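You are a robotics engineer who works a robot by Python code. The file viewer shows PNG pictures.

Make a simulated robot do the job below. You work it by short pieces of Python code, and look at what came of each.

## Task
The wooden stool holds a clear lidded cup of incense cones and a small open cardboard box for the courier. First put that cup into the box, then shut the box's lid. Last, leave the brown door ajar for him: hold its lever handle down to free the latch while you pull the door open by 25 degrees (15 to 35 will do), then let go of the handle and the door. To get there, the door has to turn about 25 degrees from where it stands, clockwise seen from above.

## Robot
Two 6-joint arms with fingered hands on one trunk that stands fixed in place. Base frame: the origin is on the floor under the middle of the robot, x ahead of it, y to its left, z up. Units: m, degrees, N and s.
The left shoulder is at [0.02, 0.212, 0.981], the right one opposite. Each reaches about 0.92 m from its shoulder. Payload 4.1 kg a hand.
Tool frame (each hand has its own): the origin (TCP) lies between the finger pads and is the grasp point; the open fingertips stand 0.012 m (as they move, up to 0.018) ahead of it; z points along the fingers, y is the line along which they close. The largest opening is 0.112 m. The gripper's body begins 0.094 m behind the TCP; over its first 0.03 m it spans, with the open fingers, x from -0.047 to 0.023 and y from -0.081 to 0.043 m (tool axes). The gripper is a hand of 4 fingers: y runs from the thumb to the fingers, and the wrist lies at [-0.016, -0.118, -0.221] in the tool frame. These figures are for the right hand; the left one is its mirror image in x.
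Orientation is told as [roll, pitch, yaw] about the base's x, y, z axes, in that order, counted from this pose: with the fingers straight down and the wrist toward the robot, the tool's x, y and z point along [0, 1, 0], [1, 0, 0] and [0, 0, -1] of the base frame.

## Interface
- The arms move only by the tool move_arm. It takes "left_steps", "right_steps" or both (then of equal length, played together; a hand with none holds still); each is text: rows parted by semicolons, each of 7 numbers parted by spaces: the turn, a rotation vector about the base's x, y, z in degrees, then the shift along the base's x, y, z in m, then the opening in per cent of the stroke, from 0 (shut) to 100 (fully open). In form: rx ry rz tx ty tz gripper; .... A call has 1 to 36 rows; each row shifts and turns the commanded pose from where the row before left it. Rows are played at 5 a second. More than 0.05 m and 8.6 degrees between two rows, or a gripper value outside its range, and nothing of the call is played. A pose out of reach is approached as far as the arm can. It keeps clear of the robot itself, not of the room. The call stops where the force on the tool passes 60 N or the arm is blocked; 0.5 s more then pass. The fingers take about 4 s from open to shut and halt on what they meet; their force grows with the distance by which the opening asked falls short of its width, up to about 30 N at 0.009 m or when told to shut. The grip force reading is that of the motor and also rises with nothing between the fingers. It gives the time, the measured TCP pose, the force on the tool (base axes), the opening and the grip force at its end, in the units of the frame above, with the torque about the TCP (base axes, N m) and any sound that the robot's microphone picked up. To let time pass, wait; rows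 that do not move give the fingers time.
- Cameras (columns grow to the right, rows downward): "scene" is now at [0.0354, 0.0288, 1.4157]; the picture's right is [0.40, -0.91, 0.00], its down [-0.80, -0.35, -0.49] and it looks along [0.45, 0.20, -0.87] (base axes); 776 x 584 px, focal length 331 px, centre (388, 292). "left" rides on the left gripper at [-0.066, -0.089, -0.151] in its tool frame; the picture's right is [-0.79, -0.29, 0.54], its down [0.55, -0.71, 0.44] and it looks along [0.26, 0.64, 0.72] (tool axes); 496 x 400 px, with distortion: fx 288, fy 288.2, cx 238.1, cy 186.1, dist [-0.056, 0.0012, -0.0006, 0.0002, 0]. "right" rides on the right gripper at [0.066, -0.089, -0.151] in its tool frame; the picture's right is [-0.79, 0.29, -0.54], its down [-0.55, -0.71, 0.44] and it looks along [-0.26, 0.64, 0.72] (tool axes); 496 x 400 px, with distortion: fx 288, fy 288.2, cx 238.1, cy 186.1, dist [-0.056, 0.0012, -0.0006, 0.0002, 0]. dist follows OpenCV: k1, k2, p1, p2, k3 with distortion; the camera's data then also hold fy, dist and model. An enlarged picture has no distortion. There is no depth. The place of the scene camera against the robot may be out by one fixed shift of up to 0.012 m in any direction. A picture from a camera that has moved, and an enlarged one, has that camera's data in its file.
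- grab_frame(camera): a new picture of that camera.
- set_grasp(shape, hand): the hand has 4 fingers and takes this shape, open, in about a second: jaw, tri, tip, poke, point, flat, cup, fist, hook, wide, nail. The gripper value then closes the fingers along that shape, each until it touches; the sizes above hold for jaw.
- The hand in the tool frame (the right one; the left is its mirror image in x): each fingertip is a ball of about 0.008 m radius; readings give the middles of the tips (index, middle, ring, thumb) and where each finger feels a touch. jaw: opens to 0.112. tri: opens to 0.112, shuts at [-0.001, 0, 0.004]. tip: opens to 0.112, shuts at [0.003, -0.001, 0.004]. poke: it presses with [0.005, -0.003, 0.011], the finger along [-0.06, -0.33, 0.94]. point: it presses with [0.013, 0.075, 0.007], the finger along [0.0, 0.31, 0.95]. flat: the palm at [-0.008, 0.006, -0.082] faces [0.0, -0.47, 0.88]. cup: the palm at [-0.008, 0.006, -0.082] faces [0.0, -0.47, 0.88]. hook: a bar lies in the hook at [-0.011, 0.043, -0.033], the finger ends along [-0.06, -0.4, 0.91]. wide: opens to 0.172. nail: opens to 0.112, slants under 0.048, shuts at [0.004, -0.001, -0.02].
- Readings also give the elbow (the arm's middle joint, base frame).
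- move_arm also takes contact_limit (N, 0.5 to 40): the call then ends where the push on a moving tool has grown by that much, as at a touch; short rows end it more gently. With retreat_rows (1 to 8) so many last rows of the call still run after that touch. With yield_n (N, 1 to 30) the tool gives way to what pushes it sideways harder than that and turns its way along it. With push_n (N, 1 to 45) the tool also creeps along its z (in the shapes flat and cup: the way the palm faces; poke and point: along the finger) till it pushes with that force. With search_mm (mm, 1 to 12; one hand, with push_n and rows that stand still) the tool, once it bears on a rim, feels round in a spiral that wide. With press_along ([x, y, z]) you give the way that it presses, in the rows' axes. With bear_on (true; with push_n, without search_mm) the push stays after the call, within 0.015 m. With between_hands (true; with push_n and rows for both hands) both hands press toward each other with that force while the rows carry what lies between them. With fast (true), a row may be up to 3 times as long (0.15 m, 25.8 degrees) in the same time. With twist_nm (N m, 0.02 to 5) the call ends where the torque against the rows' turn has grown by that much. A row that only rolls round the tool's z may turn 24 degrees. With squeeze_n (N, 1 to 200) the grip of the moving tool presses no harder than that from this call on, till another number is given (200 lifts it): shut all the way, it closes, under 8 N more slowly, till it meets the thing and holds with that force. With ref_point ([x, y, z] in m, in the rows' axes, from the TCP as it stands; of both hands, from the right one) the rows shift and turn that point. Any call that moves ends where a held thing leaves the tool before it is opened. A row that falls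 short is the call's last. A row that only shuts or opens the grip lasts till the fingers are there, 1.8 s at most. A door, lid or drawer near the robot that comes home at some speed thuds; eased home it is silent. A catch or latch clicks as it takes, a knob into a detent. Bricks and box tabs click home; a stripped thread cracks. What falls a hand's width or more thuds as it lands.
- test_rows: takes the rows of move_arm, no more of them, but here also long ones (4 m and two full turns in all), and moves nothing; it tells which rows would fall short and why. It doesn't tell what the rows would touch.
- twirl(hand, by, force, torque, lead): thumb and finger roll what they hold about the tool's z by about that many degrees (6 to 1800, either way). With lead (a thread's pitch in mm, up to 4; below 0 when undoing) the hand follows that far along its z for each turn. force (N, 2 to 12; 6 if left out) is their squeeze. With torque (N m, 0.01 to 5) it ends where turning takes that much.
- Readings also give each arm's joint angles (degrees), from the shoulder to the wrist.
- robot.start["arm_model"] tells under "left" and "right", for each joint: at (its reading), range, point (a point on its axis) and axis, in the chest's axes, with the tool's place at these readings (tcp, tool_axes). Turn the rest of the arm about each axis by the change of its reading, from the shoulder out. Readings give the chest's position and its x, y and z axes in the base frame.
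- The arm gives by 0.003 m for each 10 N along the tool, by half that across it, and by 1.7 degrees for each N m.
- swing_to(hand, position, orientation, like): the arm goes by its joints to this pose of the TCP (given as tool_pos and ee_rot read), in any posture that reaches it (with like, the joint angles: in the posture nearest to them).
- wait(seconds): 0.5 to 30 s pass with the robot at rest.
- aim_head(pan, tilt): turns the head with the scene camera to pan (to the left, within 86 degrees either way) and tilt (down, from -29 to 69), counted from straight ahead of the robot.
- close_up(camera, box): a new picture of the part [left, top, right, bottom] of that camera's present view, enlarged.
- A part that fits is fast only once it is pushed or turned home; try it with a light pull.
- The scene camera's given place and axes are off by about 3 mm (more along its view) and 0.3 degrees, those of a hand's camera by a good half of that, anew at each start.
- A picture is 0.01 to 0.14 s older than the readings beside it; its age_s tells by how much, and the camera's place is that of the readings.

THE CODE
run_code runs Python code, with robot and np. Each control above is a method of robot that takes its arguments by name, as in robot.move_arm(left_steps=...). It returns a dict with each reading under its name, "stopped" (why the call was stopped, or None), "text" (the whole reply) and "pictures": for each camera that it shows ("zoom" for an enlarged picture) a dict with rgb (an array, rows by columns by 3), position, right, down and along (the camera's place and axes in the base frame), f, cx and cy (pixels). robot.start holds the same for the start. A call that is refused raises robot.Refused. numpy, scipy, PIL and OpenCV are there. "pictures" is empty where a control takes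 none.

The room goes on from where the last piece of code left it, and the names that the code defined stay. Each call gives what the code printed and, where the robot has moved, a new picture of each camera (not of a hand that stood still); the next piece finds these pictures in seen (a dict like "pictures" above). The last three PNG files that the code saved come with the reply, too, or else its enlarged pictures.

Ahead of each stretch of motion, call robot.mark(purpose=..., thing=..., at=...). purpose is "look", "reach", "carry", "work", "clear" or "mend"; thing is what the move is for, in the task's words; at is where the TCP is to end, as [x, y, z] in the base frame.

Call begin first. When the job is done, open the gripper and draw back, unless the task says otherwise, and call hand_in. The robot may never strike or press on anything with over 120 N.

Request:
begin()

```text
The code runs in /workdir/runs/start0.
time_s: 0.0
left_tool_pos: [0.4454, 0.1291, 1.1559]
left_ee_rot: [0.0, 0.0, -12.2]
left_ft_force: [0.1, 0.2, -0.1]
left_torque: [-0.01, 0.01, -0.02]
left_gripper_width: 0.1116
left_finger_force: 0.1
left_shape: jaw
left_fingertips: [[-0.0113, 0.0626, 0.0037], [0.0113, 0.0648, 0.0046], [0.034, 0.0649, -0.0003], [0.0001, -0.0643, 0.0025]]
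left_joint angles: [-37.3, 4.4, 0.0, 102.1, -36.2, 54.2, 35.2]
left_elbow: [0.0718, 0.3015, 1.3393]
right_tool_pos: [0.5406, -0.3317, 1.1062]
right_ee_rot: [0.0, 0.0, -12.1]
right_ft_force: [0.5, -0.3, 0.1]
right_torque: [0.01, 0.02, 0.0]
right_gripper_width: 0.1114
right_finger_force: 0.0
right_shape: jaw
right_fingertips: [[0.0127, 0.0637, 0.0038], [-0.0114, 0.0642, 0.0038], [-0.0338, 0.0638, -0.0001], [0.0003, -0.0644, 0.0023]]
right_joint angles: [-8.9, 11.3, 0.0, 92.6, -40.5, 47.5, 34.7]
right_elbow: [0.1278, -0.3171, 1.3222]
chest position: [-0.0012, -0.0012, 0.9809]
chest axes: [[1.0, 0.0, 0.0], [0.0, 1.0, 0.0], [0.0, 0.0, 1.0]]
head pan, tilt: [23.8, 60.9]
at 0 s; pictures: scene, right, left
```

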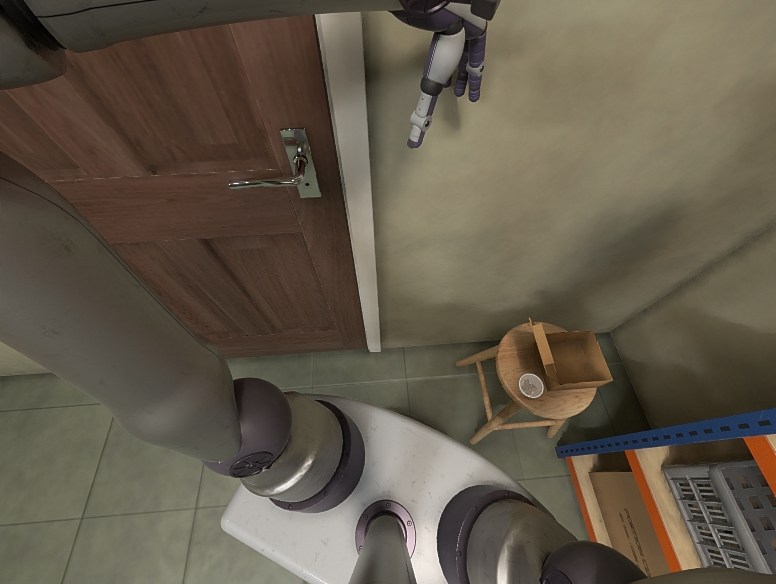

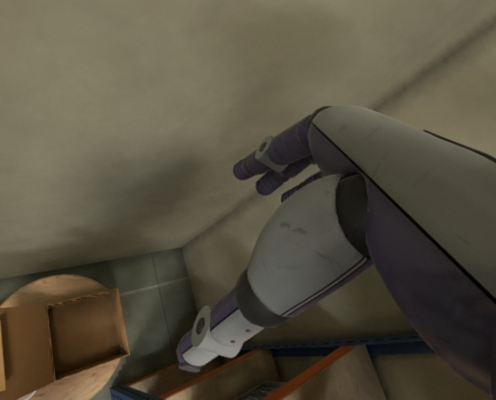

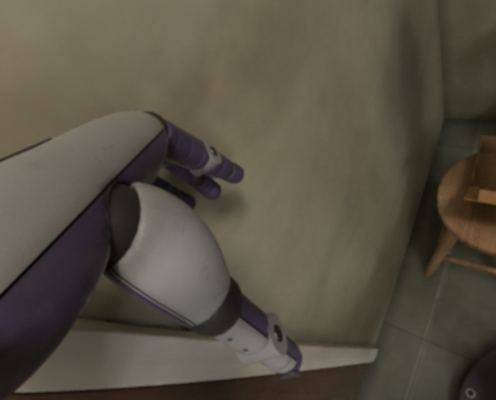

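```python
import numpy as np, cv2
from PIL import Image
S=robot.start
print(S.keys())
for k,v in S['pictures'].items():
    print(k,{a:(b if a!='rgb' else b.shape) for a,b in v.items()})
print(S['arm_model'])
r=robot.close_up(camera='scene',box=[470,300,640,428]); Z1=r['pictures']['zoom']
print({a:(b if a!='rgb' else b.shape) for a,b in Z1.items()})
r=robot.close_up(camera='scene',box=[210,100,380,228]); Z2=r['pictures']['zoom']
r=robot.close_up(camera='right',box=[0,260,174,400]); Z3=r['pictures']['zoom']
```

```text
dict_keys(['stopped', 'text', 'time_s', 'left_tool_pos', 'left_ee_rot', 'left_ft_force', 'left_torque', 'left_gripper_width', 'left_finger_force', 'left_shape', 'left_fingertips', 'left_joint angles', 'left_elbow', 'right_tool_pos', 'right_ee_rot', 'right_ft_force', 'right_torque', 'right_gripper_width', 'right_finger_force', 'right_shape', 'right_fingertips', 'right_joint angles', 'right_elbow', 'chest position', 'chest axes', 'head pan, tilt', 'pictures', 'arm_model'])
scene {'position': array([0.0354, 0.0288, 1.4157]), 'right': array([ 0.4041, -0.9147,  0.    ]), 'down': array([-0.7992, -0.353 , -0.4865]), 'along': array([ 0.445 ,  0.1966, -0.8737]), 'f': 331.3, 'cx': 388.0, 'cy': 292.0, 'age_s': 0.029, 'rgb': (584, 776, 3)}
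right {'position': array([ 0.4678, -0.249 ,  1.2585]), 'right': array([ 0.1148, -0.8345,  0.5389]), 'down': array([-0.81  , -0.3928, -0.4356]), 'along': array([ 0.5751, -0.3866, -0.721 ]), 'f': 288.0, 'cx': 238.1, 'cy': 186.1, 'fy': 288.2, 'dist': array([-0.056 ,  0.0012, -0.0006,  0.0002,  0.    ]), 'model': 'radial', 'age_s': 0.023, 'rgb': (400, 496, 3)}
left {'position': array([0.3439, 0.0841, 1.3069]), 'right': array([-0.4473, -0.715 , -0.5375]), 'down': array([-0.5773,  0.6897, -0.437 ]), 'along': array([ 0.6831,  0.1148, -0.7212]), 'f': 288.0, 'cx': 238.1, 'cy': 186.1, 'fy': 288.2, 'dist': array([-0.056 ,  0.0012, -0.0006,  0.0002,  0.    ]), 'model': 'radial', 'age_s': 0.047, 'rgb': (400, 496, 3)}
{'left': {'at': [-37.27, 4.43, 0.0, 102.09, -36.21, 54.18, 35.22], 'range': [[-129.0, 129.0], [-84.0, 118.0], [0.0, 0.0], [2.0, 147.0], [-164.0, 164.0], [-115.0, 115.0], [-172.0, 172.0]], 'point': [[0.02, 0.1566, -0.1514], [0.02, 0.2119, 0.0], [0.0269, 0.2452, 0.1064], [0.0717, 0.3013, 0.3595], [0.1485, 0.2496, 0.3882], [0.3331, 0.1708, 0.3969], [0.3743, 0.1618, 0.3411]], 'axis': [[0.0, 0.3429, 0.9394], [0.6055, 0.7476, -0.2729], [0.0, 0.0, 0.0], [0.6055, 0.7476, -0.2729], [-0.763, 0.6428, 0.068], [0.6222, 0.7018, 0.3468], [-0.5886, 0.1273, 0.7983]], 'slides': [False, False, False, False, False, False, False], 'tcp': [0.4452, 0.1296, 0.1757], 'tool_axes': [[0.2106, 0.9776, -0.0006], [0.9776, -0.2106, 0.0005], [0.0004, -0.0007, -1.0]]}, 'right': {'at': [-8.89, 11.27, 0.0, 92.64, -40.46, 47.51, 34.66], 'range': [[-129.0, 129.0], [-84.0, 118.0], [0.0, 0.0], [2.0, 147.0], [-164.0, 164.0], [-115.0, 115.0], [-172.0, 172.0]], 'point': [[0.02, -0.1566, -0.1514], [0.02, -0.2119, 0.0], [0.0416, -0.2463, 0.104], [0.1271, -0.3189, 0.342], [0.2219, -0.3097, 0.3599], [0.422, -0.3233,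 0.348], [0.4632, -0.3322, 0.2921]], 'axis': [[0.0, 0.3429, -0.9394], [-0.1545, 0.9281, 0.3388], [0.0, 0.0, 0.0], [-0.1545, 0.9281, 0.3388], [0.959, 0.2233, -0.1745], [-0.2717, 0.8995, -0.3421], [0.5884, -0.1261, -0.7987]], 'slides': [False, False, False, False, False, False, False], 'tcp': [0.541, -0.332, 0.1266], 'tool_axes': [[0.2096, 0.9778, 0.0001], [0.9778, -0.2096, -0.0001], [-0.0001, 0.0001, -1.0]]}}
{'position': array([0.0354, 0.0288, 1.4157]), 'right': array([ 0.4041, -0.9147,  0.    ]), 'down': array([-0.7992, -0.353 , -0.4865]), 'along': array([ 0.445 ,  0.1966, -0.8737]), 'f': 1511.8, 'cx': -373.9, 'cy': -36.5, 'age_s': 0.029, 'rgb': (584, 776, 3)}
at 0 s; pictures: 002_zoom.png, 003_zoom.png, 004_zoom.png
```

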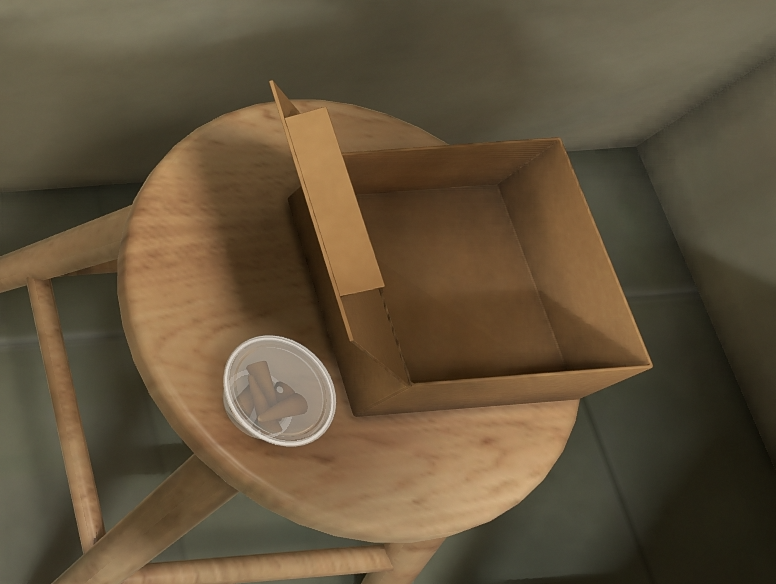

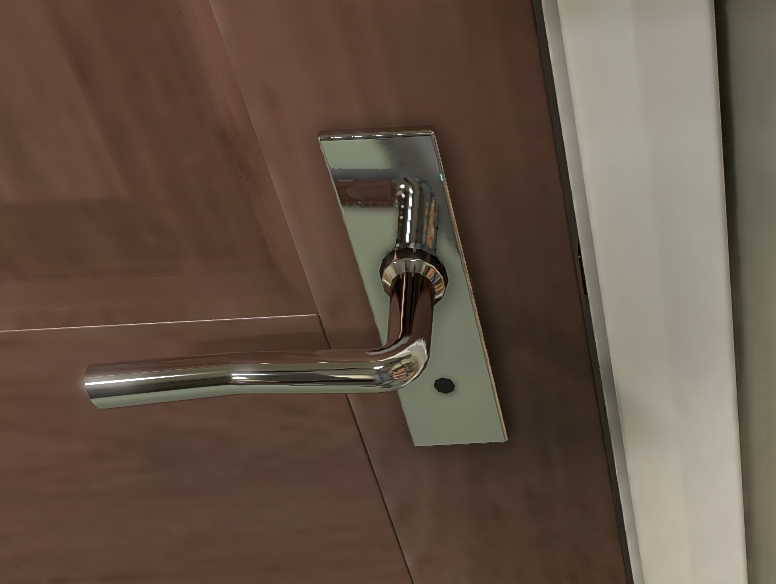

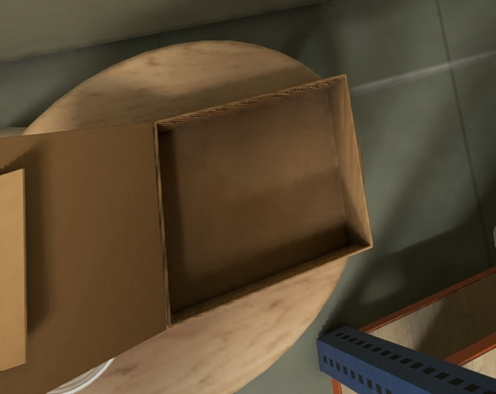

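```python
def ray(P,u,v):
    if 'dist' in P and P['dist'] is not None:
        K=np.array([[P['f'],0,P['cx']],[0,P.get('fy',P['f']),P['cy']],[0,0,1]])
        x,y=cv2.undistortPoints(np.array([[[u,v]]],float),K,np.array(P['dist']))[0,0]
    else:
        x=(u-P['cx'])/P['f']; y=(v-P['cy'])/P.get('fy',P['f'])
    d=x*np.array(P['right'])+y*np.array(P['down'])+np.array(P['along'])
    return np.array(P['position']),d/np.linalg.norm(d)
def tri(*obs):
    A=np.zeros((3,3));b=np.zeros(3);R=[ray(*o) for o in obs]
    for p,d in R:
        M=np.eye(3)-np.outer(d,d);A+=M;b+=M@p
    X=np.linalg.solve(A,b)
    return X,[round(float(np.linalg.norm(np.cross(X-p,d))),4) for p,d in R]
def onz(P,u,v,z):
    p,d=ray(P,u,v); return p+d*(z-p[2])/d[2]
def onplane(P,u,v,q,n):
    p,d=ray(P,u,v); return p+d*np.dot(q-p,n)/np.dot(d,n)
def proj(P,X):
    X=np.array(X)-P['position']; z=X@P['along']; x=X@P['right']/z; y=X@P['down']/z
    if 'dist' in P and P['dist'] is not None:
        k1,k2,p1,p2,k3=P['dist']; r2=x*x+y*y; k=1+k1*r2+k2*r2*r2
        x,y=x*k+2*p1*x*y+p2*(r2+2*x*x), y*k+p1*(r2+2*y*y)+2*p2*x*y
    return np.array([P['f']*x+P['cx'],P.get('fy',P['f'])*y+P['cy']])
np.set_printoptions(precision=4,suppress=True,linewidth=150)
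print({a:(b if a!='rgb' else b.shape) for a,b in Z3.items()})
for n,a,b in [('FR',(561,138),(345,74)),('NR',(652,367),(372,247)),('NL',(410,384),(168,326)),('flap far tip',(326,108),(24,169)),('flap near tip',(384,287),(26,363)),('floor FR',(499,184),(328,88))]:
    print(n,tri((Z1,*a),(Z3,*b)))
r=robot.close_up(camera='left',box=[396,120,496,290]); Z4=r['pictures']['zoom']
r=robot.close_up(camera='scene',box=[490,330,620,428]); Z5=r['pictures']['zoom']
r=robot.close_up(camera='scene',box=[480,340,776,584]); Z6=r['pictures']['zoom']
```

```text
{'position': array([ 0.4678, -0.249 ,  1.2585]), 'right': array([ 0.1148, -0.8345,  0.5389]), 'down': array([-0.81  , -0.3928, -0.4356]), 'along': array([ 0.5751, -0.3866, -0.721 ]), 'f': 717.0, 'cx': 650.7, 'cy': -185.2, 'age_s': 0.023, 'rgb': (394, 496, 3)}
FR (array([ 0.6239, -0.368 ,  0.5099]), [0.0028, 0.0028])
NR (array([ 0.4936, -0.4385,  0.508 ]), [0.0016, 0.0016])
NL (array([ 0.4241, -0.3068,  0.5104]), [0.0018, 0.0018])
flap far tip (array([ 0.4989, -0.1864,  0.6504]), [0.002, 0.002])
flap near tip (array([ 0.4094, -0.2342,  0.65  ]), [0.0015, 0.0015])
floor FR (array([ 0.6243, -0.3694,  0.4279]), [0.0027, 0.0027])
at 0 s; pictures: 005_zoom.png, 006_zoom.png, 007_zoom.png
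```

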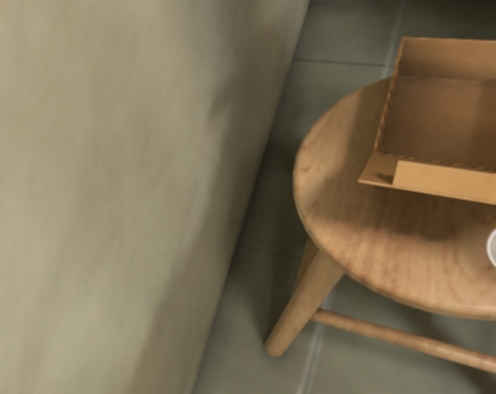

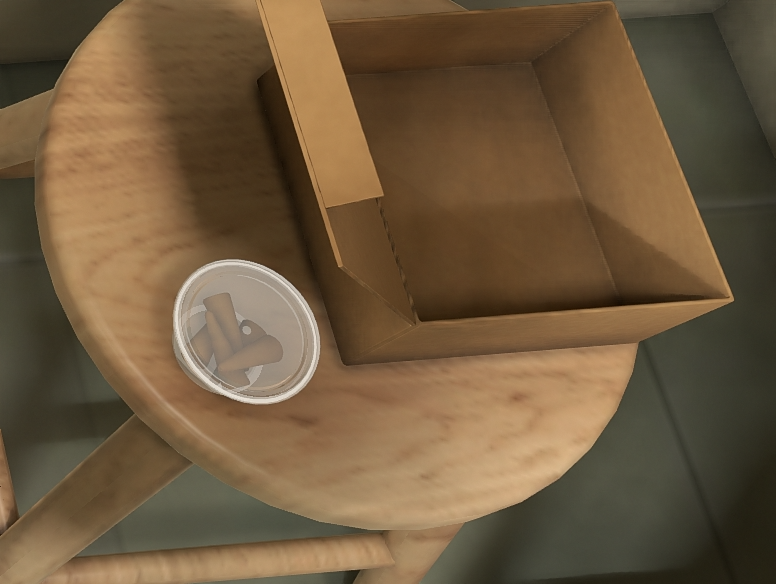

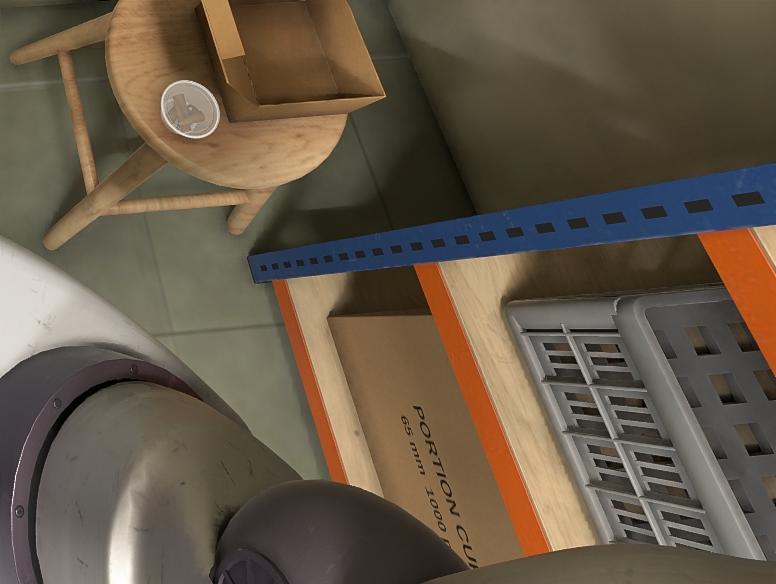

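```python
SC=S['pictures']['scene'];RC=S['pictures']['right'];LC=S['pictures']['left']
print('lid far corner',tri((Z1,272,80),(Z4,359,181)))
print('flap far tip',tri((Z1,326,108),(Z4,398,160),(Z3,24,169)))
print('flap far root',tri((Z1,285,118),(Z4,393,187)))
print('FR',tri((Z1,561,138),(Z4,403,37),(Z3,345,74)))
print('FL',tri((Z4,375,152),(Z3,155,122)))
print('floor FR',tri((Z1,499,184),(Z3,328,88),(Z4,396,75)))
for z in (0.42,0.425,0.43): print('box bottom NL',onz(Z5,344,365,z),'FL',onz(Z5,258,80,z))
print('lid near corner',onz(Z1,352,343,0.64))
print('wall floor',onz(SC,382,349,0),onz(Z1,0,192,0),onz(Z1,638,147,0),onz(Z6,475,213,0))
print('door floor',onz(SC,368,349,0),onz(SC,225,358,0),onz(SC,0,376,0),onz(SC,50,373,0))
print('shelf post',onz(Z6,248,257,0),onz(Z6,255,283,0))
print('stool',[onz(Z1,*p,0.425) for p in [(119,270),(300,99),(420,541),(578,400),(200,455)]])
r=robot.close_up(camera='scene',box=[500,362,564,410]); Z7=r['pictures']['zoom']
r=robot.close_up(camera='scene',box=[200,240,420,405]); Z8=r['pictures']['zoom']
r=robot.close_up(camera='scene',box=[0,0,400,300]); Z9=r['pictures']['zoom']
```

```text
lid far corner (array([ 0.5079, -0.1603,  0.6427]), [0.0014, 0.0014])
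flap far tip (array([ 0.4979, -0.1873,  0.6547]), [0.0025, 0.0025, 0.0029])
flap far root (array([ 0.4873, -0.1714,  0.643 ]), [0.001, 0.001])
FR (array([ 0.621 , -0.3673,  0.5175]), [0.003, 0.0028, 0.0039])
FL (array([ 0.55  , -0.2373,  0.5299]), [0.0026, 0.0026])
floor FR (array([ 0.622 , -0.369 ,  0.4343]), [0.0027, 0.0037, 0.0024])
box bottom NL [ 0.4264 -0.3128  0.42  ] FL [ 0.5579 -0.2429  0.42  ]
box bottom NL [ 0.4244 -0.3111  0.425 ] FL [ 0.5552 -0.2415  0.425 ]
box bottom NL [ 0.4225 -0.3094  0.43  ] FL [ 0.5526 -0.2401  0.43  ]
lid near corner [ 0.3769 -0.2292  0.64  ]
wall floor [0.4793 0.2542 0.    ] [ 0.6693 -0.0952  0.    ] [ 0.9741 -0.6671 -0.    ] [ 0.6076 -0.858   0.    ]
door floor [0.454  0.3114 0.    ] [0.1622 0.8694 0.    ] [-0.2924  1.7019  0.    ] [-0.1966  1.517   0.    ]
shelf post [ 0.388  -0.5251  0.    ] [ 0.3543 -0.542   0.    ]
stool [array([ 0.458 , -0.1477,  0.425 ]), array([ 0.6332, -0.2334,  0.425 ]), array([ 0.3645, -0.3626,  0.425 ]), array([ 0.4932, -0.4413,  0.425 ]), array([ 0.3605, -0.226 ,  0.425 ])]
at 0 s; pictures: 008_zoom.png, 009_zoom.png, 010_zoom.png
```

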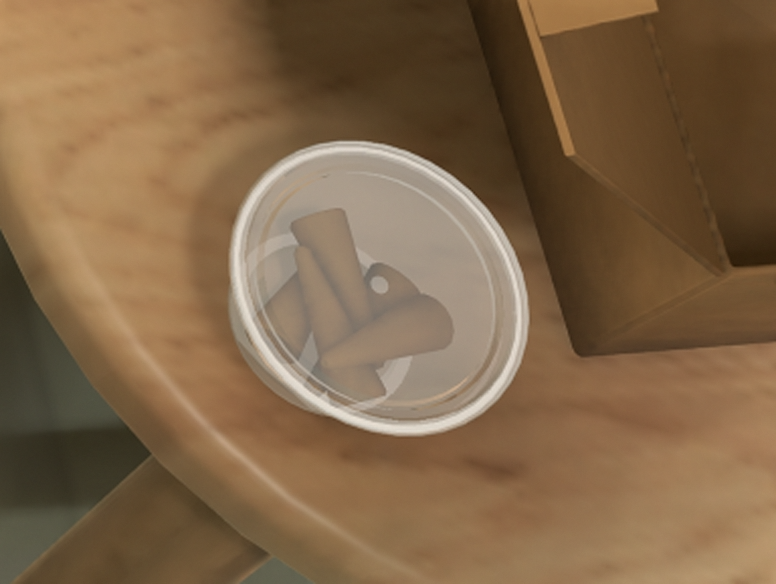

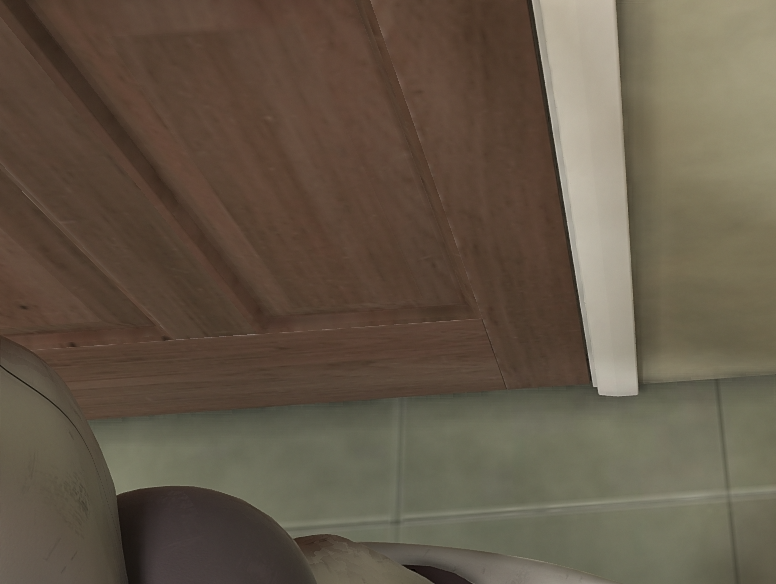

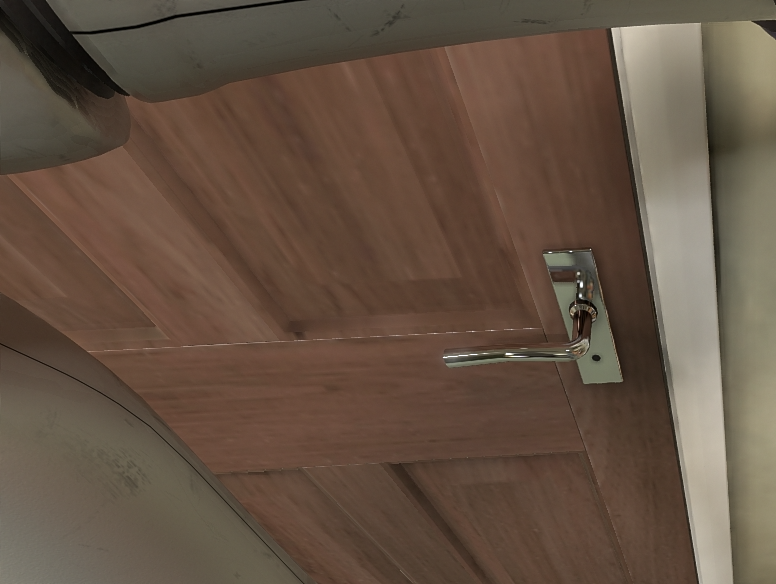

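```python
th=np.radians(28.2); A=np.array([np.cos(th),np.sin(th),0]); B=np.array([-np.sin(th),np.cos(th),0]); U=np.array([0,0,1.])
RM=np.stack([A,B,U],1)
def room(X): return np.array(X)@RM
def base(x): return np.array(x)@RM.T
def circ(P):
    P=np.array(P)[:,:2]; M=np.c_[2*P,np.ones(len(P))]; s=np.linalg.lstsq(M,(P**2).sum(1),rcond=None)[0]
    r=np.sqrt(s[2]+s[0]**2+s[1]**2); return s[:2],r,np.std(np.linalg.norm(P-s[:2],axis=1))
rim=[(345,141),(229,258),(529,315),(415,436),(262,178),(450,177),(497,402),(300,394),(250,337),(505,240)]
for z in (0.455,0.46,0.465,0.47,0.475,0.48):
    c,r_,e=circ([onz(Z7,*p,z) for p in rim]); print(z,c,room([*c,z]),r_,e)
bot=[(229,305),(262,380),(330,415),(411,360),(290,233)]
c,r_,e=circ([onz(Z7,*p,0.425) for p in bot]); print('bottom',c,room([*c,0]),r_,e)
r=robot.close_up(camera='right',box=[0,350,62,400]); Z10=r['pictures']['zoom']
r=robot.close_up(camera='left',box=[434,195,496,245]); Z11=r['pictures']['zoom']
r=robot.close_up(camera='scene',box=[340,0,560,165]); Z12=r['pictures']['zoom']
```

```text
0.455 [ 0.4098 -0.2547] [ 0.2408 -0.4181  0.455 ] 0.034476932086053985 0.00021736085420683669
0.46 [ 0.4078 -0.2533] [ 0.2397 -0.4159  0.46  ] 0.03429749557056849 0.00021622959130371874
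0.465 [ 0.4059 -0.2518] [ 0.2387 -0.4137  0.465 ] 0.03411805905508061 0.0002150983284005939
0.47 [ 0.4039 -0.2503] [ 0.2377 -0.4115  0.47  ] 0.03393862253959113 0.0002139670654974601
0.475 [ 0.402  -0.2488] [ 0.2367 -0.4093  0.475 ] 0.033759186024105256 0.0002128358025943365
0.48 [ 0.4    -0.2474] [ 0.2357 -0.407   0.48  ] 0.033579749508612936 0.00021170453969120617
bottom [ 0.4072 -0.2527] [ 0.2394 -0.4151  0.    ] 0.021888164340781623 6.457354979827264e-05
at 0 s; pictures: 011_zoom.png, 012_zoom.png, 013_zoom.png
```

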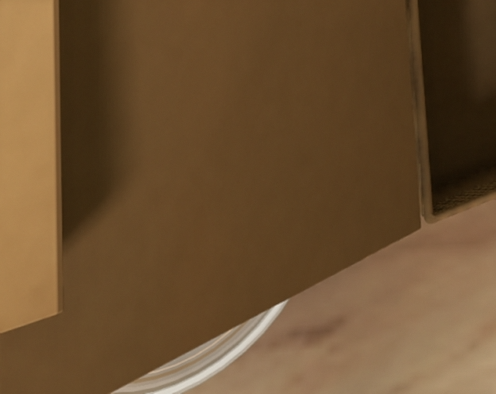

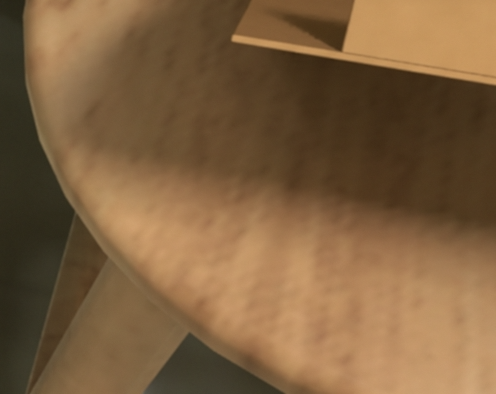

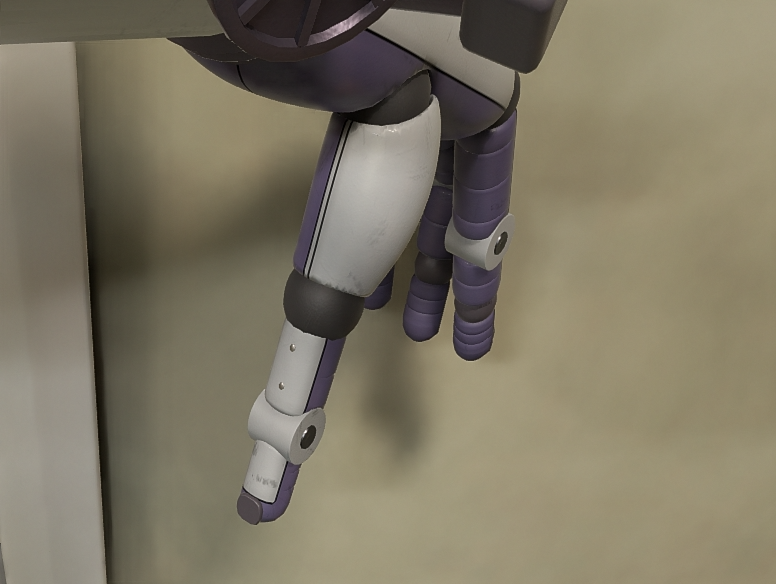

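```python
from scipy.spatial.transform import Rotation as Rot
R0=np.array([[0,1,0],[1,0,0],[0,0,-1.]]).T
def Rof(e): return Rot.from_euler('xyz',e,degrees=True).as_matrix()@R0
def eul(R): return Rot.from_matrix(R@R0.T).as_euler('xyz',degrees=True)
for z in (0.455,0.46,0.465,0.47,0.475,0.48):
    c,r_,e=circ([onz(Z7,*p,z) for p in rim])
    print(z,[round(np.linalg.norm(onz(Z10,*p,z)[:2]-c)-r_,4) for p in [(290,299),(240,353),(178,393)]],[round(np.linalg.norm(onz(Z4,*p,z)[:2]-c)-r_,4) for p in [(486,247),(495,229),(495,268)]])
RL=Rof(S['left_ee_rot']);pL=np.array(S['left_tool_pos'])
for n,a,b in [('thumb IP disc',(307,437),(278,337)),('index PIP disc',(500,243),(215,153)),('thumb MCP',(323,300),(215,303)),('thumb base',(390,100),(135,225)),('index tip',(473,341),(233,173)),('middle tip',(421,324),(211,189)),('index MCP',(485,100),(150,135))]:
    X,e=tri((Z12,*a),(LC,*b)); print(n,(X-pL)@RL,e)
for t in S['left_fingertips']: print(proj(Z12,pL+RL@t),proj(LC,pL+RL@t))
for n,X in dict(FR=[0.6239,-0.368,0.51],NR=[0.4936,-0.4385,0.508],NL=[0.4241,-0.3068,0.51],lidfar=[0.5079,-0.1603,0.6427],flapfar=[0.4989,-0.1864,0.6504],flapnear=[0.4094,-0.2342,0.65],post=[0.388,-0.5251,0],post2=[0.3543,-0.542,0],corner=[0.9741,-0.6671,0],wall=[0.4793,0.2542,0],door=[0.454,0.3114,0],door2=[0.1622,0.8694,0],rs=[0.02,-0.212,0.981],ls=[0.02,0.212,0.981],rt=S['right_tool_pos'],lt=S['left_tool_pos']).items(): print(n,room(X))
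print('lid near corner',room(onplane(Z7,568,155,A*0.2275,A)),'hinge near',room(onplane(Z7,724,274,A*0.2275,A)),'bottom near',room(onplane(Z7,579,356,A*0.2275,A)),'NR',room(onplane(Z5,733,301,A*0.2275,A)))
```

```text
0.455 [np.float64(-0.0048), np.float64(-0.0028), np.float64(0.0005)] [np.float64(-0.006), np.float64(-0.0023), np.float64(-0.0061)]
0.46 [np.float64(-0.0041), np.float64(-0.0034), np.float64(-0.0012)] [np.float64(-0.0043), np.float64(-0.0009), np.float64(-0.0051)]
0.465 [np.float64(-0.0032), np.float64(-0.0039), np.float64(-0.0028)] [np.float64(-0.0027), np.float64(0.0006), np.float64(-0.0041)]
0.47 [np.float64(-0.0021), np.float64(-0.004), np.float64(-0.0043)] [np.float64(-0.0011), np.float64(0.002), np.float64(-0.0031)]
0.475 [np.float64(-0.0008), np.float64(-0.0039), np.float64(-0.0055)] [np.float64(0.0005), np.float64(0.0035), np.float64(-0.002)]
0.48 [np.float64(0.0007), np.float64(-0.0036), np.float64(-0.0065)] [np.float64(0.0022), np.float64(0.005), np.float64(-0.0008)]
thumb IP disc [-0.0085 -0.0602 -0.0161] [0.0005, 0.0005]
index PIP disc [-0.017   0.0512 -0.0327] [0.0001, 0.0001]
thumb MCP [-0.0017 -0.046  -0.0514] [0.0001, 0.0001]
thumb base [-0.0092 -0.032  -0.1001] [0.0017, 0.0017]
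index tip [-0.0052  0.0769  0.0183] [0.0002, 0.0002]
middle tip [0.0205 0.0798 0.0215] [0.0002, 0.0002]
index MCP [ 0.0023  0.0562 -0.0697] [0.0006, 0.0006]
[478.0988 326.1043] [233.7577 172.3757]
[429.7046 306.2661] [211.4133 186.9303]
[382.3684 274.2282] [186.2985 199.6195]
[272.9956 482.914 ] [283.6568 353.0915]
FR [ 0.3759 -0.6191  0.51  ]
NR [ 0.2278 -0.6197  0.508 ]
NL [ 0.2288 -0.4708  0.51  ]
lidfar [ 0.3719 -0.3813  0.6427]
flapfar [ 0.3516 -0.4     0.6504]
flapnear [ 0.2501 -0.3999  0.65  ]
post [ 0.0938 -0.6461  0.    ]
post2 [ 0.0561 -0.6451  0.    ]
corner [ 0.5432 -1.0482  0.    ]
wall [ 0.5425 -0.0025  0.    ]
door [0.5473 0.0599 0.    ]
door2 [0.5538 0.6896 0.    ]
rs [-0.0826 -0.1963  0.981 ]
ls [0.1178 0.1774 0.981 ]
rt [ 0.3197 -0.5478  1.1062]
lt [ 0.4535 -0.0967  1.1559]
lid near corner [ 0.2275 -0.3853  0.6292] hinge near [ 0.2275 -0.4744  0.5045] bottom near [ 0.2275 -0.4767  0.4217] NR [ 0.2275 -0.6248  0.5023]
at 0 s; pictures: none, as the robot has not moved
```

```python
from scipy.optimize import least_squares
AM=S['arm_model']; CH=np.array(S['chest position'])
def fk(hand,q):
    m=AM[hand]; R=np.eye(3); t=np.zeros(3); pts=[]
    for i in range(7):
        p=np.array(m['point'][i]); ax=np.array(m['axis'][i]); pts.append(R@p+t+CH)
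        if np.linalg.norm(ax)>0:
            Ri=Rot.from_rotvec(ax/np.linalg.norm(ax)*np.radians(q[i]-m['at'][i])).as_matrix()
            t=R@(p-Ri@p)+t; R=R@Ri
    return R@np.array(m['tcp'])+t+CH, R@np.array(m['tool_axes']).T, np.array(pts)
IDX=[0,1,3,4,5,6]
def ik(hand,p,R,q0):
    rg=np.array(AM[hand]['range'])[IDX]
    def f(x):
        q=np.zeros(7);q[IDX]=x; pp,RR,_=fk(hand,q)
        return np.r_[pp-p,0.2*Rot.from_matrix(RR@R.T).as_rotvec()]
    s=least_squares(f,np.clip(np.array(q0,float)[IDX],rg[:,0]+.01,rg[:,1]-.01),bounds=(rg[:,0],rg[:,1]),x_scale=50)
    q=np.zeros(7);q[IDX]=s.x; return q,np.linalg.norm(s.fun)
def seg(p,q,r0,r1=None,n=5):
    r1=r0 if r1 is None else r1
    return [[*(np.array(p)*(1-s)+np.array(q)*s),r0*(1-s)+r1*s] for s in np.linspace(0,1,n)]
def handmodel(w,hand='right'):
    h=w/2+0.008; L=[]
    for x,zt in ((0.012,0.004),(-0.011,0.004),(-0.034,0.0)):
        pip=[x,0.051-(0.064-h)*0.25,-0.032]
        L+=seg([x,h,zt],pip,0.008,0.011)+seg(pip,[x,0.034,-0.072],0.010,0.013)
    mcp=[0,-0.046+(0.064-h)*0.25,-0.051]
    L+=seg([0,-h,0.002],mcp,0.008,0.012)+seg(mcp,[0.003,-0.032,-0.1],0.013,0.021)
    for x in (-0.034,-0.013,0.008): L+=seg([x,0.028,-0.078],[x,-0.04,-0.122],0.017,0.019,7)
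    L+=seg([-0.016,-0.058,-0.141],[-0.016,-0.118,-0.221],0.034,0.05)
    L+=[[0.068,-0.095,-0.158,0.03]]
    L=np.array(L)
    if hand=='left': L[:,0]*=-1
    return L
def dbox(P,lo,hi):
    d=np.maximum(lo-P,P-hi); return np.linalg.norm(np.maximum(d,0),axis=1)+np.minimum(d.max(1),0)
a0,a1,b0,b1,zt,zr=0.2275,0.376,-0.622,-0.473,0.425,0.508
def dlid(P,ang=125.5):
    u=np.array([0,-np.cos(np.radians(ang)),np.sin(np.radians(ang))]); n=np.array([0,np.sin(np.radians(ang)),np.cos(np.radians(ang))])
    Q=P-np.array([0,b1,zr]); Q=np.c_[Q[:,0],Q@u,Q@n]
    return np.minimum(dbox(Q,np.array([a0,0,-0.002]),np.array([a1,0.155,0.002])),dbox(Q,np.array([0.25,0.151,-0.024]),np.array([0.352,0.155,0])))
def dwalls(P):
    t=0.003
    return np.min([dbox(P,np.array(l),np.array(h)) for l,h in [((a0,b0,zt),(a0+t,b1,zr)),((a1-t,b0,zt),(a1,b1,zr)),((a0,b0,zt),(a1,b0+t,zr)),((a0,b1-t,zt),(a1,b1,zr))]],0)
def Rroom(yaw,lean,pitch=0):
    # room axes; lean: hand leans toward tool +x; pitch: wrist lower
    return Rot.from_euler('z',yaw,degrees=True).as_matrix()@Rot.from_euler('y',-pitch,degrees=True).as_matrix()@Rot.from_euler('x',-lean,degrees=True).as_matrix()@R0
def clear(p,R,w,ang=125.5):
    H=handmodel(w); P=p+H[:,:3]@R.T
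    return (dlid(P,ang)-H[:,3]).min(),(dwalls(P)-H[:,3]).min(),(P[:,2]-H[:,3]).min()-zt
cup=np.array([0.239,-0.415,0.455])
for lean in (15,20,25,30,35):
  for pitch in (0,8):
    print(lean,pitch,[ (y,*[int(1000*c) for c in clear(cup,Rroom(y,lean,pitch),0.092)[:2]]) for y in (-15,0,15,30,45,60,75)])
```

```text
15 0 [(-15, -7, 4), (0, -9, 17), (15, -13, 32), (30, -17, 38), (45, -20, 24), (60, -18, 10), (75, -18, -1)]
15 8 [(-15, -4, 4), (0, -5, 17), (15, -9, 31), (30, -14, 38), (45, -17, 24), (60, -19, 10), (75, -19, -1)]
20 0 [(-15, 0, 5), (0, -2, 18), (15, -5, 33), (30, -9, 38), (45, -12, 24), (60, -16, 10), (75, -20, -2)]
20 8 [(-15, 0, 5), (0, 0, 18), (15, -2, 32), (30, -6, 38), (45, -11, 24), (60, -15, 10), (75, -17, -1)]
25 0 [(-15, 5, 6), (0, 5, 19), (15, 2, 34), (30, 0, 38), (45, -3, 24), (60, -7, 10), (75, -11, -2)]
25 8 [(-15, 6, 6), (0, 8, 19), (15, 5, 33), (30, 1, 37), (45, -2, 24), (60, -7, 10), (75, -12, -1)]
30 0 [(-15, 11, 7), (0, 14, 20), (15, 11, 35), (30, 8, 38), (45, 5, 24), (60, 2, 10), (75, -1, -2)]
30 8 [(-15, 12, 8), (0, 15, 20), (15, 13, 34), (30, 10, 37), (45, 6, 24), (60, 1, 10), (75, -3, -1)]
35 0 [(-15, 17, 9), (0, 23, 22), (15, 20, 37), (30, 18, 37), (45, 15, 24), (60, 12, 10), (75, 8, -2)]
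35 8 [(-15, 18, 9), (0, 22, 22), (15, 21, 36), (30, 18, 37), (45, 15, 23), (60, 10, 10), (75, 5, -1)]
at 0 s; pictures: none, as the robot has not moved
```

```python
Rg=Rroom(15,33); print(Rg, eul(RM@Rg), clear(cup,Rg,0.095))
q0=S['right_joint angles']
qg,e=ik('right',base(cup),RM@Rg,q0); print(qg,e); print(room(fk('right',qg)[2]))
for yaw in (0,15,30,45):
    best=[]
    for a in np.arange(0.28,0.335,0.005):
        for b in np.arange(-0.58,-0.53,0.005):
            c=clear(np.array([a,b,0.458]),Rroom(yaw,33),0.085); cw=min(a-a0,a1-a,b-b0,b1-b)-0.003-0.034
            best.append((min(c[0],c[1],cw),a,b,c,cw))
    bb=max(best,key=lambda x:x[0]); print(yaw,np.round(bb[:3],4),np.round(bb[3],4),bb[4])
    q,e=ik('right',base([bb[1],bb[2],0.458]),RM@Rroom(yaw,33),qg); print(q,e,room(fk('right',q)[2])[[3,5]])
print(room(fk('right',q0)[2]))
```

```text
[[-0.2171  0.9659  0.141 ]
 [ 0.8101  0.2588 -0.5261]
 [-0.5446  0.     -0.8387]] [-33.    0.   43.2] (np.float64(0.017005345474617545), np.float64(0.03682127591807172), np.float64(0.012109649308037984))
[ 20.8964  89.314    0.     121.2164  -7.709  -78.7614 -79.3587] 3.079627982086021e-08
[[-0.058  -0.148   0.8295]
 [-0.0841 -0.1967  0.9809]
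 [-0.0101 -0.2793  0.9685]
 [ 0.1688 -0.4616  0.9054]
 [ 0.1748 -0.4221  0.8171]
 [ 0.0973 -0.3424  0.6497]
 [ 0.1458 -0.361   0.6028]]
0 [ 0.006  0.295 -0.55 ] [0.0074 0.006  0.0151] 0.030500000000000027
[ 21.1054  83.5239   0.      98.92     2.4779 -55.9173 -72.0595] 8.641131324996261e-12 [[ 0.1626 -0.4748  0.9402]
 [ 0.1769 -0.4432  0.6527]]
15 [ 0.007  0.3   -0.575] [0.0282 0.007  0.0151] 0.010000000000000037
[ 28.0152  80.7846   0.      97.4229 -17.7131 -46.8654 -73.4211] 1.1699041526602554e-09 [[ 0.1246 -0.5047  0.9431]
 [ 0.1583 -0.5024  0.6527]]
30 [ 0.0025  0.3    -0.58  ] [0.0328 0.0025 0.0151] 0.005000000000000032
[ 33.5481  79.2203   0.      96.0277 -39.8277 -39.7177 -70.2138] 1.8536351444972103e-11 [[ 0.0926 -0.524   0.9422]
 [ 0.1443 -0.5466  0.6527]]
45 [ 0.0041  0.305  -0.57  ] [0.0236 0.0041 0.0151] 0.015000000000000041
[ 37.3588  79.008    0.      93.2168 -64.6518 -34.5152 -61.8581] 1.5304565357035222e-12 [[ 0.0707 -0.5342  0.9366]
 [ 0.146  -0.578   0.6527]]
[[-0.058  -0.148   0.8295]
 [-0.0841 -0.1967  0.9809]
 [-0.0813 -0.2372  1.0849]
 [-0.0401 -0.3416  1.3229]
 [ 0.0478 -0.3783  1.3408]
 [ 0.2177 -0.4848  1.329 ]
 [ 0.2498 -0.5122  1.2731]]
at 0 s; pictures: none, as the robot has not moved
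```

```python
def show_joint_path(hand,qa,qb,n=9,w=0.11):
    for s in np.linspace(0,1,n):
        q=np.array(qa)*(1-s)+np.array(qb)*s; p,R,pts=fk(hand,q); H=handmodel(w,hand); P=room(p+H[:,:3]@R.T)
        print(round(s,2),'tcp',room(p).round(3),'eul',eul(RM.T@R).round(0),'elb',room(pts[3]).round(2),'wr',room(pts[5]).round(2),'amax %.3f bmin %.3f bmax %.3f'%((P[:,0]+H[:,3]).max(),(P[:,1]-H[:,3]).min(),(P[:,1]+H[:,3]).max()),'lid %.3f'%(dlid(P)-H[:,3]).min())
for via,Rv in [((0.28,-0.31,0.70),Rroom(5,15,-10)),((0.25,-0.32,0.62),Rroom(10,22,-8)),((0.24,-0.335,0.58),Rroom(12,27,-4))]:
    qv,e=ik('right',base(via),RM@Rv,qg); print(via,qv,e)
    show_joint_path('right',q0,qv,11)
for px in [(440,437),(380,407),(330,395),(243,484),(221,524),(300,583),(500,470),(545,510)]:
    print(px,onz(SC,*px,0.83),room(onz(SC,*px,0.83)),room(onz(SC,*px,0.75)))
```

```text
(0.28, -0.31, 0.7) [-18.4622  49.2622   0.     134.2224  39.2483 -35.6426 -64.8254] 4.6134282392545687e-10
0.0 tcp [ 0.319 -0.549  1.108] eul [  0.  -0. -40.] elb [-0.04 -0.34  1.32] wr [ 0.22 -0.48  1.33] amax 0.382 bmin -0.624 bmax -0.405 lid 0.462
0.1 tcp [ 0.355 -0.502  1.054] eul [  3.   2. -28.] elb [-0.02 -0.35  1.32] wr [ 0.25 -0.47  1.28] amax 0.424 bmin -0.569 bmax -0.376 lid 0.405
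0.2 tcp [ 0.382 -0.455  1.005] eul [  6.   3. -18.] elb [ 0.01 -0.35  1.31] wr [ 0.27 -0.46  1.23] amax 0.453 bmin -0.521 bmax -0.348 lid 0.351
0.3 tcp [ 0.399 -0.411  0.959] eul [  8.   2. -10.] elb [ 0.03 -0.35  1.3 ] wr [ 0.28 -0.44  1.18] amax 0.472 bmin -0.488 bmax -0.321 lid 0.303
0.4 tcp [ 0.409 -0.372  0.916] eul [10. -0. -5.] elb [ 0.05 -0.35  1.29] wr [ 0.29 -0.42  1.13] amax 0.481 bmin -0.466 bmax -0.295 lid 0.260
0.5 tcp [ 0.41  -0.341  0.875] eul [10. -2. -1.] elb [ 0.08 -0.35  1.28] wr [ 0.29 -0.39  1.09] amax 0.481 bmin -0.443 bmax -0.270 lid 0.223
0.6 tcp [ 0.403 -0.318  0.834] eul [ 8. -2.  1.] elb [ 0.1  -0.34  1.27] wr [ 0.28 -0.37  1.05] amax 0.475 bmin -0.418 bmax -0.245 lid 0.192
0.7 tcp [ 0.387 -0.303  0.794] eul [ 5. -2.  3.] elb [ 0.12 -0.34  1.26] wr [ 0.26 -0.34  1.01] amax 0.460 bmin -0.394 bmax -0.223 lid 0.164
0.8 tcp [ 0.361 -0.297  0.757] eul [-0.  0.  3.] elb [ 0.14 -0.33  1.25] wr [ 0.25 -0.32  0.98] amax 0.434 bmin -0.369 bmax -0.205 lid 0.136
0.9 tcp [ 0.325 -0.3    0.725] eul [-7.  4.  4.] elb [ 0.16 -0.33  1.23] wr [ 0.22 -0.3   0.95] amax 0.399 bmin -0.347 bmax -0.190 lid 0.098
1.0 tcp [ 0.28 -0.31  0.7 ] eul [-15.  10.   5.] elb [ 0.18 -0.32  1.22] wr [ 0.2  -0.28  0.94] amax 0.354 bmin -0.345 bmax -0.180 lid 0.070
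(0.25, -0.32, 0.62) [-13.5775  67.3917   0.     140.9474  22.6662 -62.8529 -56.4529] 1.6776189879461363e-14
0.0 tcp [ 0.319 -0.549  1.108] eul [  0.  -0. -40.] elb [-0.04 -0.34  1.32] wr [ 0.22 -0.48  1.33] amax 0.382 bmin -0.624 bmax -0.405 lid 0.462
0.1 tcp [ 0.367 -0.503  1.04 ] eul [  2.   2. -27.] elb [-0.01 -0.35  1.31] wr [ 0.26 -0.47  1.26] amax 0.436 bmin -0.570 bmax -0.377 lid 0.391
0.2 tcp [ 0.4   -0.456  0.976] eul [  5.   2. -17.] elb [ 0.03 -0.35  1.3 ] wr [ 0.28 -0.46  1.2 ] amax 0.472 bmin -0.521 bmax -0.348 lid 0.321
0.3 tcp [ 0.42  -0.411  0.914] eul [ 8.  1. -9.] elb [ 0.06 -0.36  1.29] wr [ 0.3  -0.44  1.13] amax 0.492 bmin -0.487 bmax -0.320 lid 0.257
0.4 tcp [ 0.427 -0.371  0.857] eul [ 9. -1. -3.] elb [ 0.09 -0.36  1.27] wr [ 0.3  -0.41  1.07] amax 0.499 bmin -0.463 bmax -0.292 lid 0.201
0.5 tcp [ 0.423 -0.338  0.803] eul [ 8. -3.  0.] elb [ 0.12 -0.36  1.25] wr [ 0.29 -0.39  1.01] amax 0.494 bmin -0.437 bmax -0.265 lid 0.155
0.6 tcp [ 0.408 -0.316  0.752] eul [ 6. -4.  2.] elb [ 0.15 -0.35  1.22] wr [ 0.28 -0.36  0.96] amax 0.480 bmin -0.411 bmax -0.239 lid 0.121
0.7 tcp [ 0.382 -0.303  0.706] eul [ 2. -3.  4.] elb [ 0.18 -0.35  1.2 ] wr [ 0.25 -0.33  0.92] amax 0.455 bmin -0.384 bmax -0.217 lid 0.093
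0.8 tcp [ 0.346 -0.299  0.667] eul [-5. -1.  6.] elb [ 0.2  -0.34  1.17] wr [ 0.22 -0.31  0.89] amax 0.420 bmin -0.360 bmax -0.199 lid 0.067
0.9 tcp [ 0.301 -0.306  0.637] eul [-13.   2.   8.] elb [ 0.22 -0.33  1.14] wr [ 0.19 -0.29  0.86] amax 0.376 bmin -0.338 bmax -0.187 lid 0.044
1.0 tcp [ 0.25 -0.32  0.62] eul [-22.   8.  10.] elb [ 0.24 -0.32  1.11] wr [ 0.15 -0.27  0.85] amax 0.327 bmin -0.348 bmax -0.183 lid 0.034
(0.24, -0.335, 0.58) [ -6.4339  77.6463   0.     141.1617  15.0799 -79.8373 -59.54  ] 5.511971094236393e-10
0.0 tcp [ 0.319 -0.549  1.108] eul [  0.  -0. -40.] elb [-0.04 -0.34  1.32] wr [ 0.22 -0.48  1.33] amax 0.382 bmin -0.624 bmax -0.405 lid 0.462
0.1 tcp [ 0.372 -0.508  1.033] eul [  2.   1. -27.] elb [ 0.   -0.35  1.31] wr [ 0.26 -0.48  1.26] amax 0.442 bmin -0.575 bmax -0.381 lid 0.384
0.2 tcp [ 0.409 -0.465  0.96 ] eul [  4.   1. -16.] elb [ 0.04 -0.36  1.29] wr [ 0.29 -0.46  1.18] amax 0.481 bmin -0.528 bmax -0.356 lid 0.306
0.3 tcp [ 0.431 -0.423  0.891] eul [ 7. -1. -8.] elb [ 0.08 -0.37  1.27] wr [ 0.3  -0.45  1.11] amax 0.503 bmin -0.496 bmax -0.330 lid 0.232
0.4 tcp [ 0.438 -0.386  0.826] eul [ 7. -4. -3.] elb [ 0.11 -0.37  1.25] wr [ 0.3  -0.42  1.04] amax 0.510 bmin -0.474 bmax -0.304 lid 0.166
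0.5 tcp [ 0.433 -0.356  0.766] eul [ 7. -6.  1.] elb [ 0.14 -0.37  1.22] wr [ 0.29 -0.4   0.97] amax 0.504 bmin -0.449 bmax -0.278 lid 0.112
0.6 tcp [ 0.415 -0.335  0.71 ] eul [ 4. -7.  3.] elb [ 0.17 -0.37  1.19] wr [ 0.27 -0.37  0.91] amax 0.487 bmin -0.422 bmax -0.253 lid 0.072
0.7 tcp [ 0.384 -0.323  0.662] eul [-1. -7.  5.] elb [ 0.2  -0.37  1.15] wr [ 0.24 -0.35  0.87] amax 0.457 bmin -0.395 bmax -0.230 lid 0.049
0.8 tcp [ 0.343 -0.32   0.622] eul [-9. -6.  6.] elb [ 0.22 -0.37  1.12] wr [ 0.2  -0.32  0.83] amax 0.417 bmin -0.368 bmax -0.212 lid 0.037
0.9 tcp [ 0.294 -0.324  0.594] eul [-17.  -2.   9.] elb [ 0.24 -0.36  1.08] wr [ 0.16 -0.29  0.81] amax 0.368 bmin -0.355 bmax -0.199 lid 0.030
1.0 tcp [ 0.24  -0.335  0.58 ] eul [-27.   4.  12.] elb [ 0.25 -0.35  1.04] wr [ 0.12 -0.27  0.79] amax 0.317 bmin -0.359 bmax -0.194 lid 0.033
(440, 437) [ 0.1209 -0.0259  0.83  ] [ 0.0943 -0.08    0.83  ] [ 0.1011 -0.0921  0.75  ]
(380, 407) [0.1241 0.0828 0.83  ] [0.1485 0.0144 0.83  ] [0.1626 0.0151 0.75  ]
(330, 395) [0.1073 0.1699 0.83  ] [0.1749 0.0991 0.83  ] [0.1926 0.1114 0.75  ]
(243, 484) [-0.0634  0.2277  0.83  ] [0.0517 0.2306 0.83  ] [0.0526 0.2609 0.75  ]
(221, 524) [-0.1181  0.2268  0.83  ] [0.003  0.2557 0.83  ] [-0.0027  0.2894  0.75  ]
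(300, 583) [-0.1286  0.0871  0.83  ] [-0.0722  0.1375  0.83  ] [-0.0882  0.1551  0.75  ]
(500, 470) [ 0.1139 -0.1272  0.83  ] [ 0.0403 -0.1659  0.83  ] [ 0.0397 -0.1898  0.75  ]
(545, 510) [ 0.0897 -0.2014  0.83  ] [-0.0161 -0.2198  0.83  ] [-0.0245 -0.251   0.75  ]
at 0 s; pictures: none, as the robot has not moved
```

```python
via=np.array((0.285,-0.312,0.675)); Rv=Rroom(8,17,-5)
qv,e=ik('right',base(via),RM@Rv,qg); print(qv,e); show_joint_path('right',q0,qv,6)
robot.mark(purpose='reach',thing='clear lidded cup of incense cones',at=[float(x) for x in base(cup)])
r=robot.swing_to(hand='right',position=[float(x) for x in base(via)],orientation=[float(x) for x in eul(RM@Rv)],like=[float(x) for x in qv])
print(r['text']); last=r
```

```text
[-16.957   55.5386   0.     139.0968  24.9676 -49.038  -54.1653] 1.4943293126178518e-10
0.0 tcp [ 0.319 -0.549  1.108] eul [  0.  -0. -40.] elb [-0.04 -0.34  1.32] wr [ 0.22 -0.48  1.33] amax 0.382 bmin -0.624 bmax -0.405 lid 0.462
0.2 tcp [ 0.39  -0.457  0.995] eul [  5.   2. -18.] elb [ 0.02 -0.35  1.31] wr [ 0.27 -0.46  1.22] amax 0.462 bmin -0.522 bmax -0.348 lid 0.341
0.4 tcp [ 0.418 -0.373  0.895] eul [ 9. -1. -4.] elb [ 0.07 -0.35  1.29] wr [ 0.29 -0.41  1.11] amax 0.490 bmin -0.464 bmax -0.293 lid 0.239
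0.6 tcp [ 0.409 -0.317  0.806] eul [ 7. -4.  2.] elb [ 0.12 -0.35  1.26] wr [ 0.28 -0.37  1.02] amax 0.481 bmin -0.415 bmax -0.243 lid 0.165
0.8 tcp [ 0.364 -0.297  0.728] eul [-2. -2.  5.] elb [ 0.16 -0.34  1.22] wr [ 0.24 -0.32  0.94] amax 0.437 bmin -0.367 bmax -0.203 lid 0.112
1.0 tcp [ 0.285 -0.312  0.675] eul [-17.   5.   8.] elb [ 0.21 -0.32  1.18] wr [ 0.18 -0.28  0.9 ] amax 0.361 bmin -0.343 bmax -0.183 lid 0.057
time_s: 2.7
left_tool_pos: [0.4454, 0.1291, 1.1559]
left_ee_rot: [0.0, 0.0, -12.2]
left_ft_force: [-0.1, -0.4, 0.4]
left_torque: [0.01, 0.03, 0.01]
left_gripper_width: 0.1116
left_finger_force: 0.1
left_shape: jaw
left_fingertips: [[-0.0113, 0.0626, 0.0037], [0.0113, 0.0648, 0.0046], [0.034, 0.0649, -0.0003], [0.0001, -0.0643, 0.0025]]
left_joint angles: [-37.3, 4.4, 0.0, 102.1, -36.2, 54.2, 35.2]
left_elbow: [0.0718, 0.3015, 1.3393]
right_tool_pos: [0.3984, -0.1402, 0.6736]
right_ee_rot: [-16.9, 5.1, 36.0]
right_ft_force: [0.4, -0.8, 0.1]
right_torque: [0.02, 0.02, 0.0]
right_gripper_width: 0.1118
right_finger_force: 0.1
right_shape: jaw
right_fingertips: [[0.0127, 0.0637, 0.0038], [-0.0114, 0.0642, 0.0038], [-0.0338, 0.0638, -0.0001], [0.0003, -0.0644, 0.0023]]
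right_joint angles: [-16.9, 55.6, 0.0, 139.4, 25.0, -49.3, -54.0]
right_elbow: [0.3323, -0.1827, 1.1813]
chest position: [-0.0012, -0.0012, 0.9809]
chest axes: [[1.0, 0.0, 0.0], [0.0, 1.0, 0.0], [0.0, 0.0, 1.0]]
head pan, tilt: [23.8, 60.9]
at 3 s; pictures: scene, right
```

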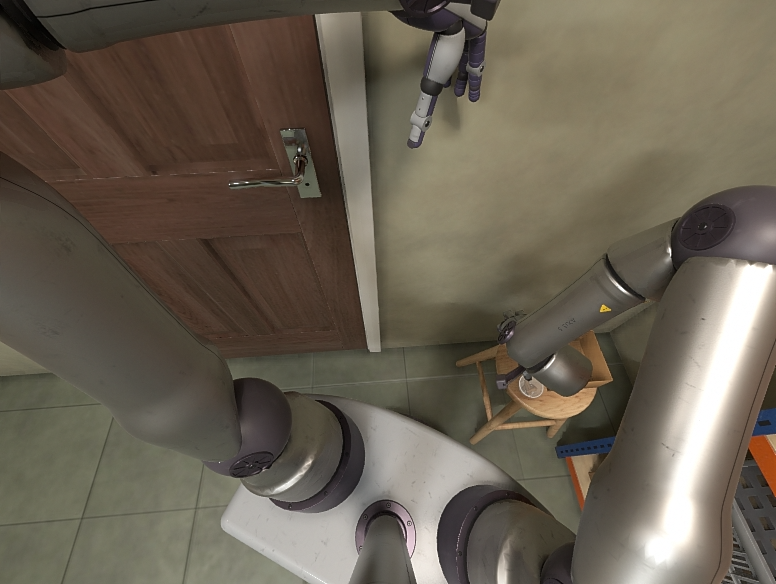

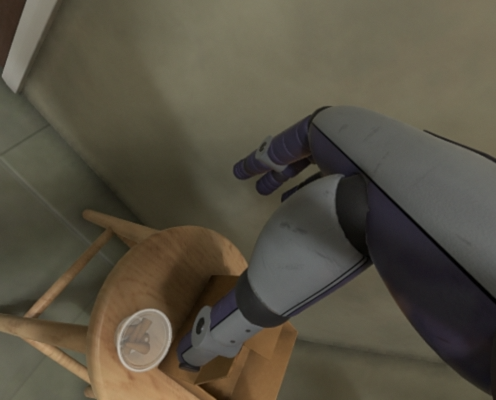

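```python
R1=seen['right']
r=robot.close_up(camera='right',box=[95,295,205,385]); Z13=r['pictures']['zoom']
r=robot.close_up(camera='right',box=[80,215,310,400]); Z14=r['pictures']['zoom']
r=robot.close_up(camera='scene',box=[470,300,640,428]); Z15=r['pictures']['zoom']
```

```text
at 3 s; pictures: 016_zoom.png, 017_zoom.png, 018_zoom.png
```

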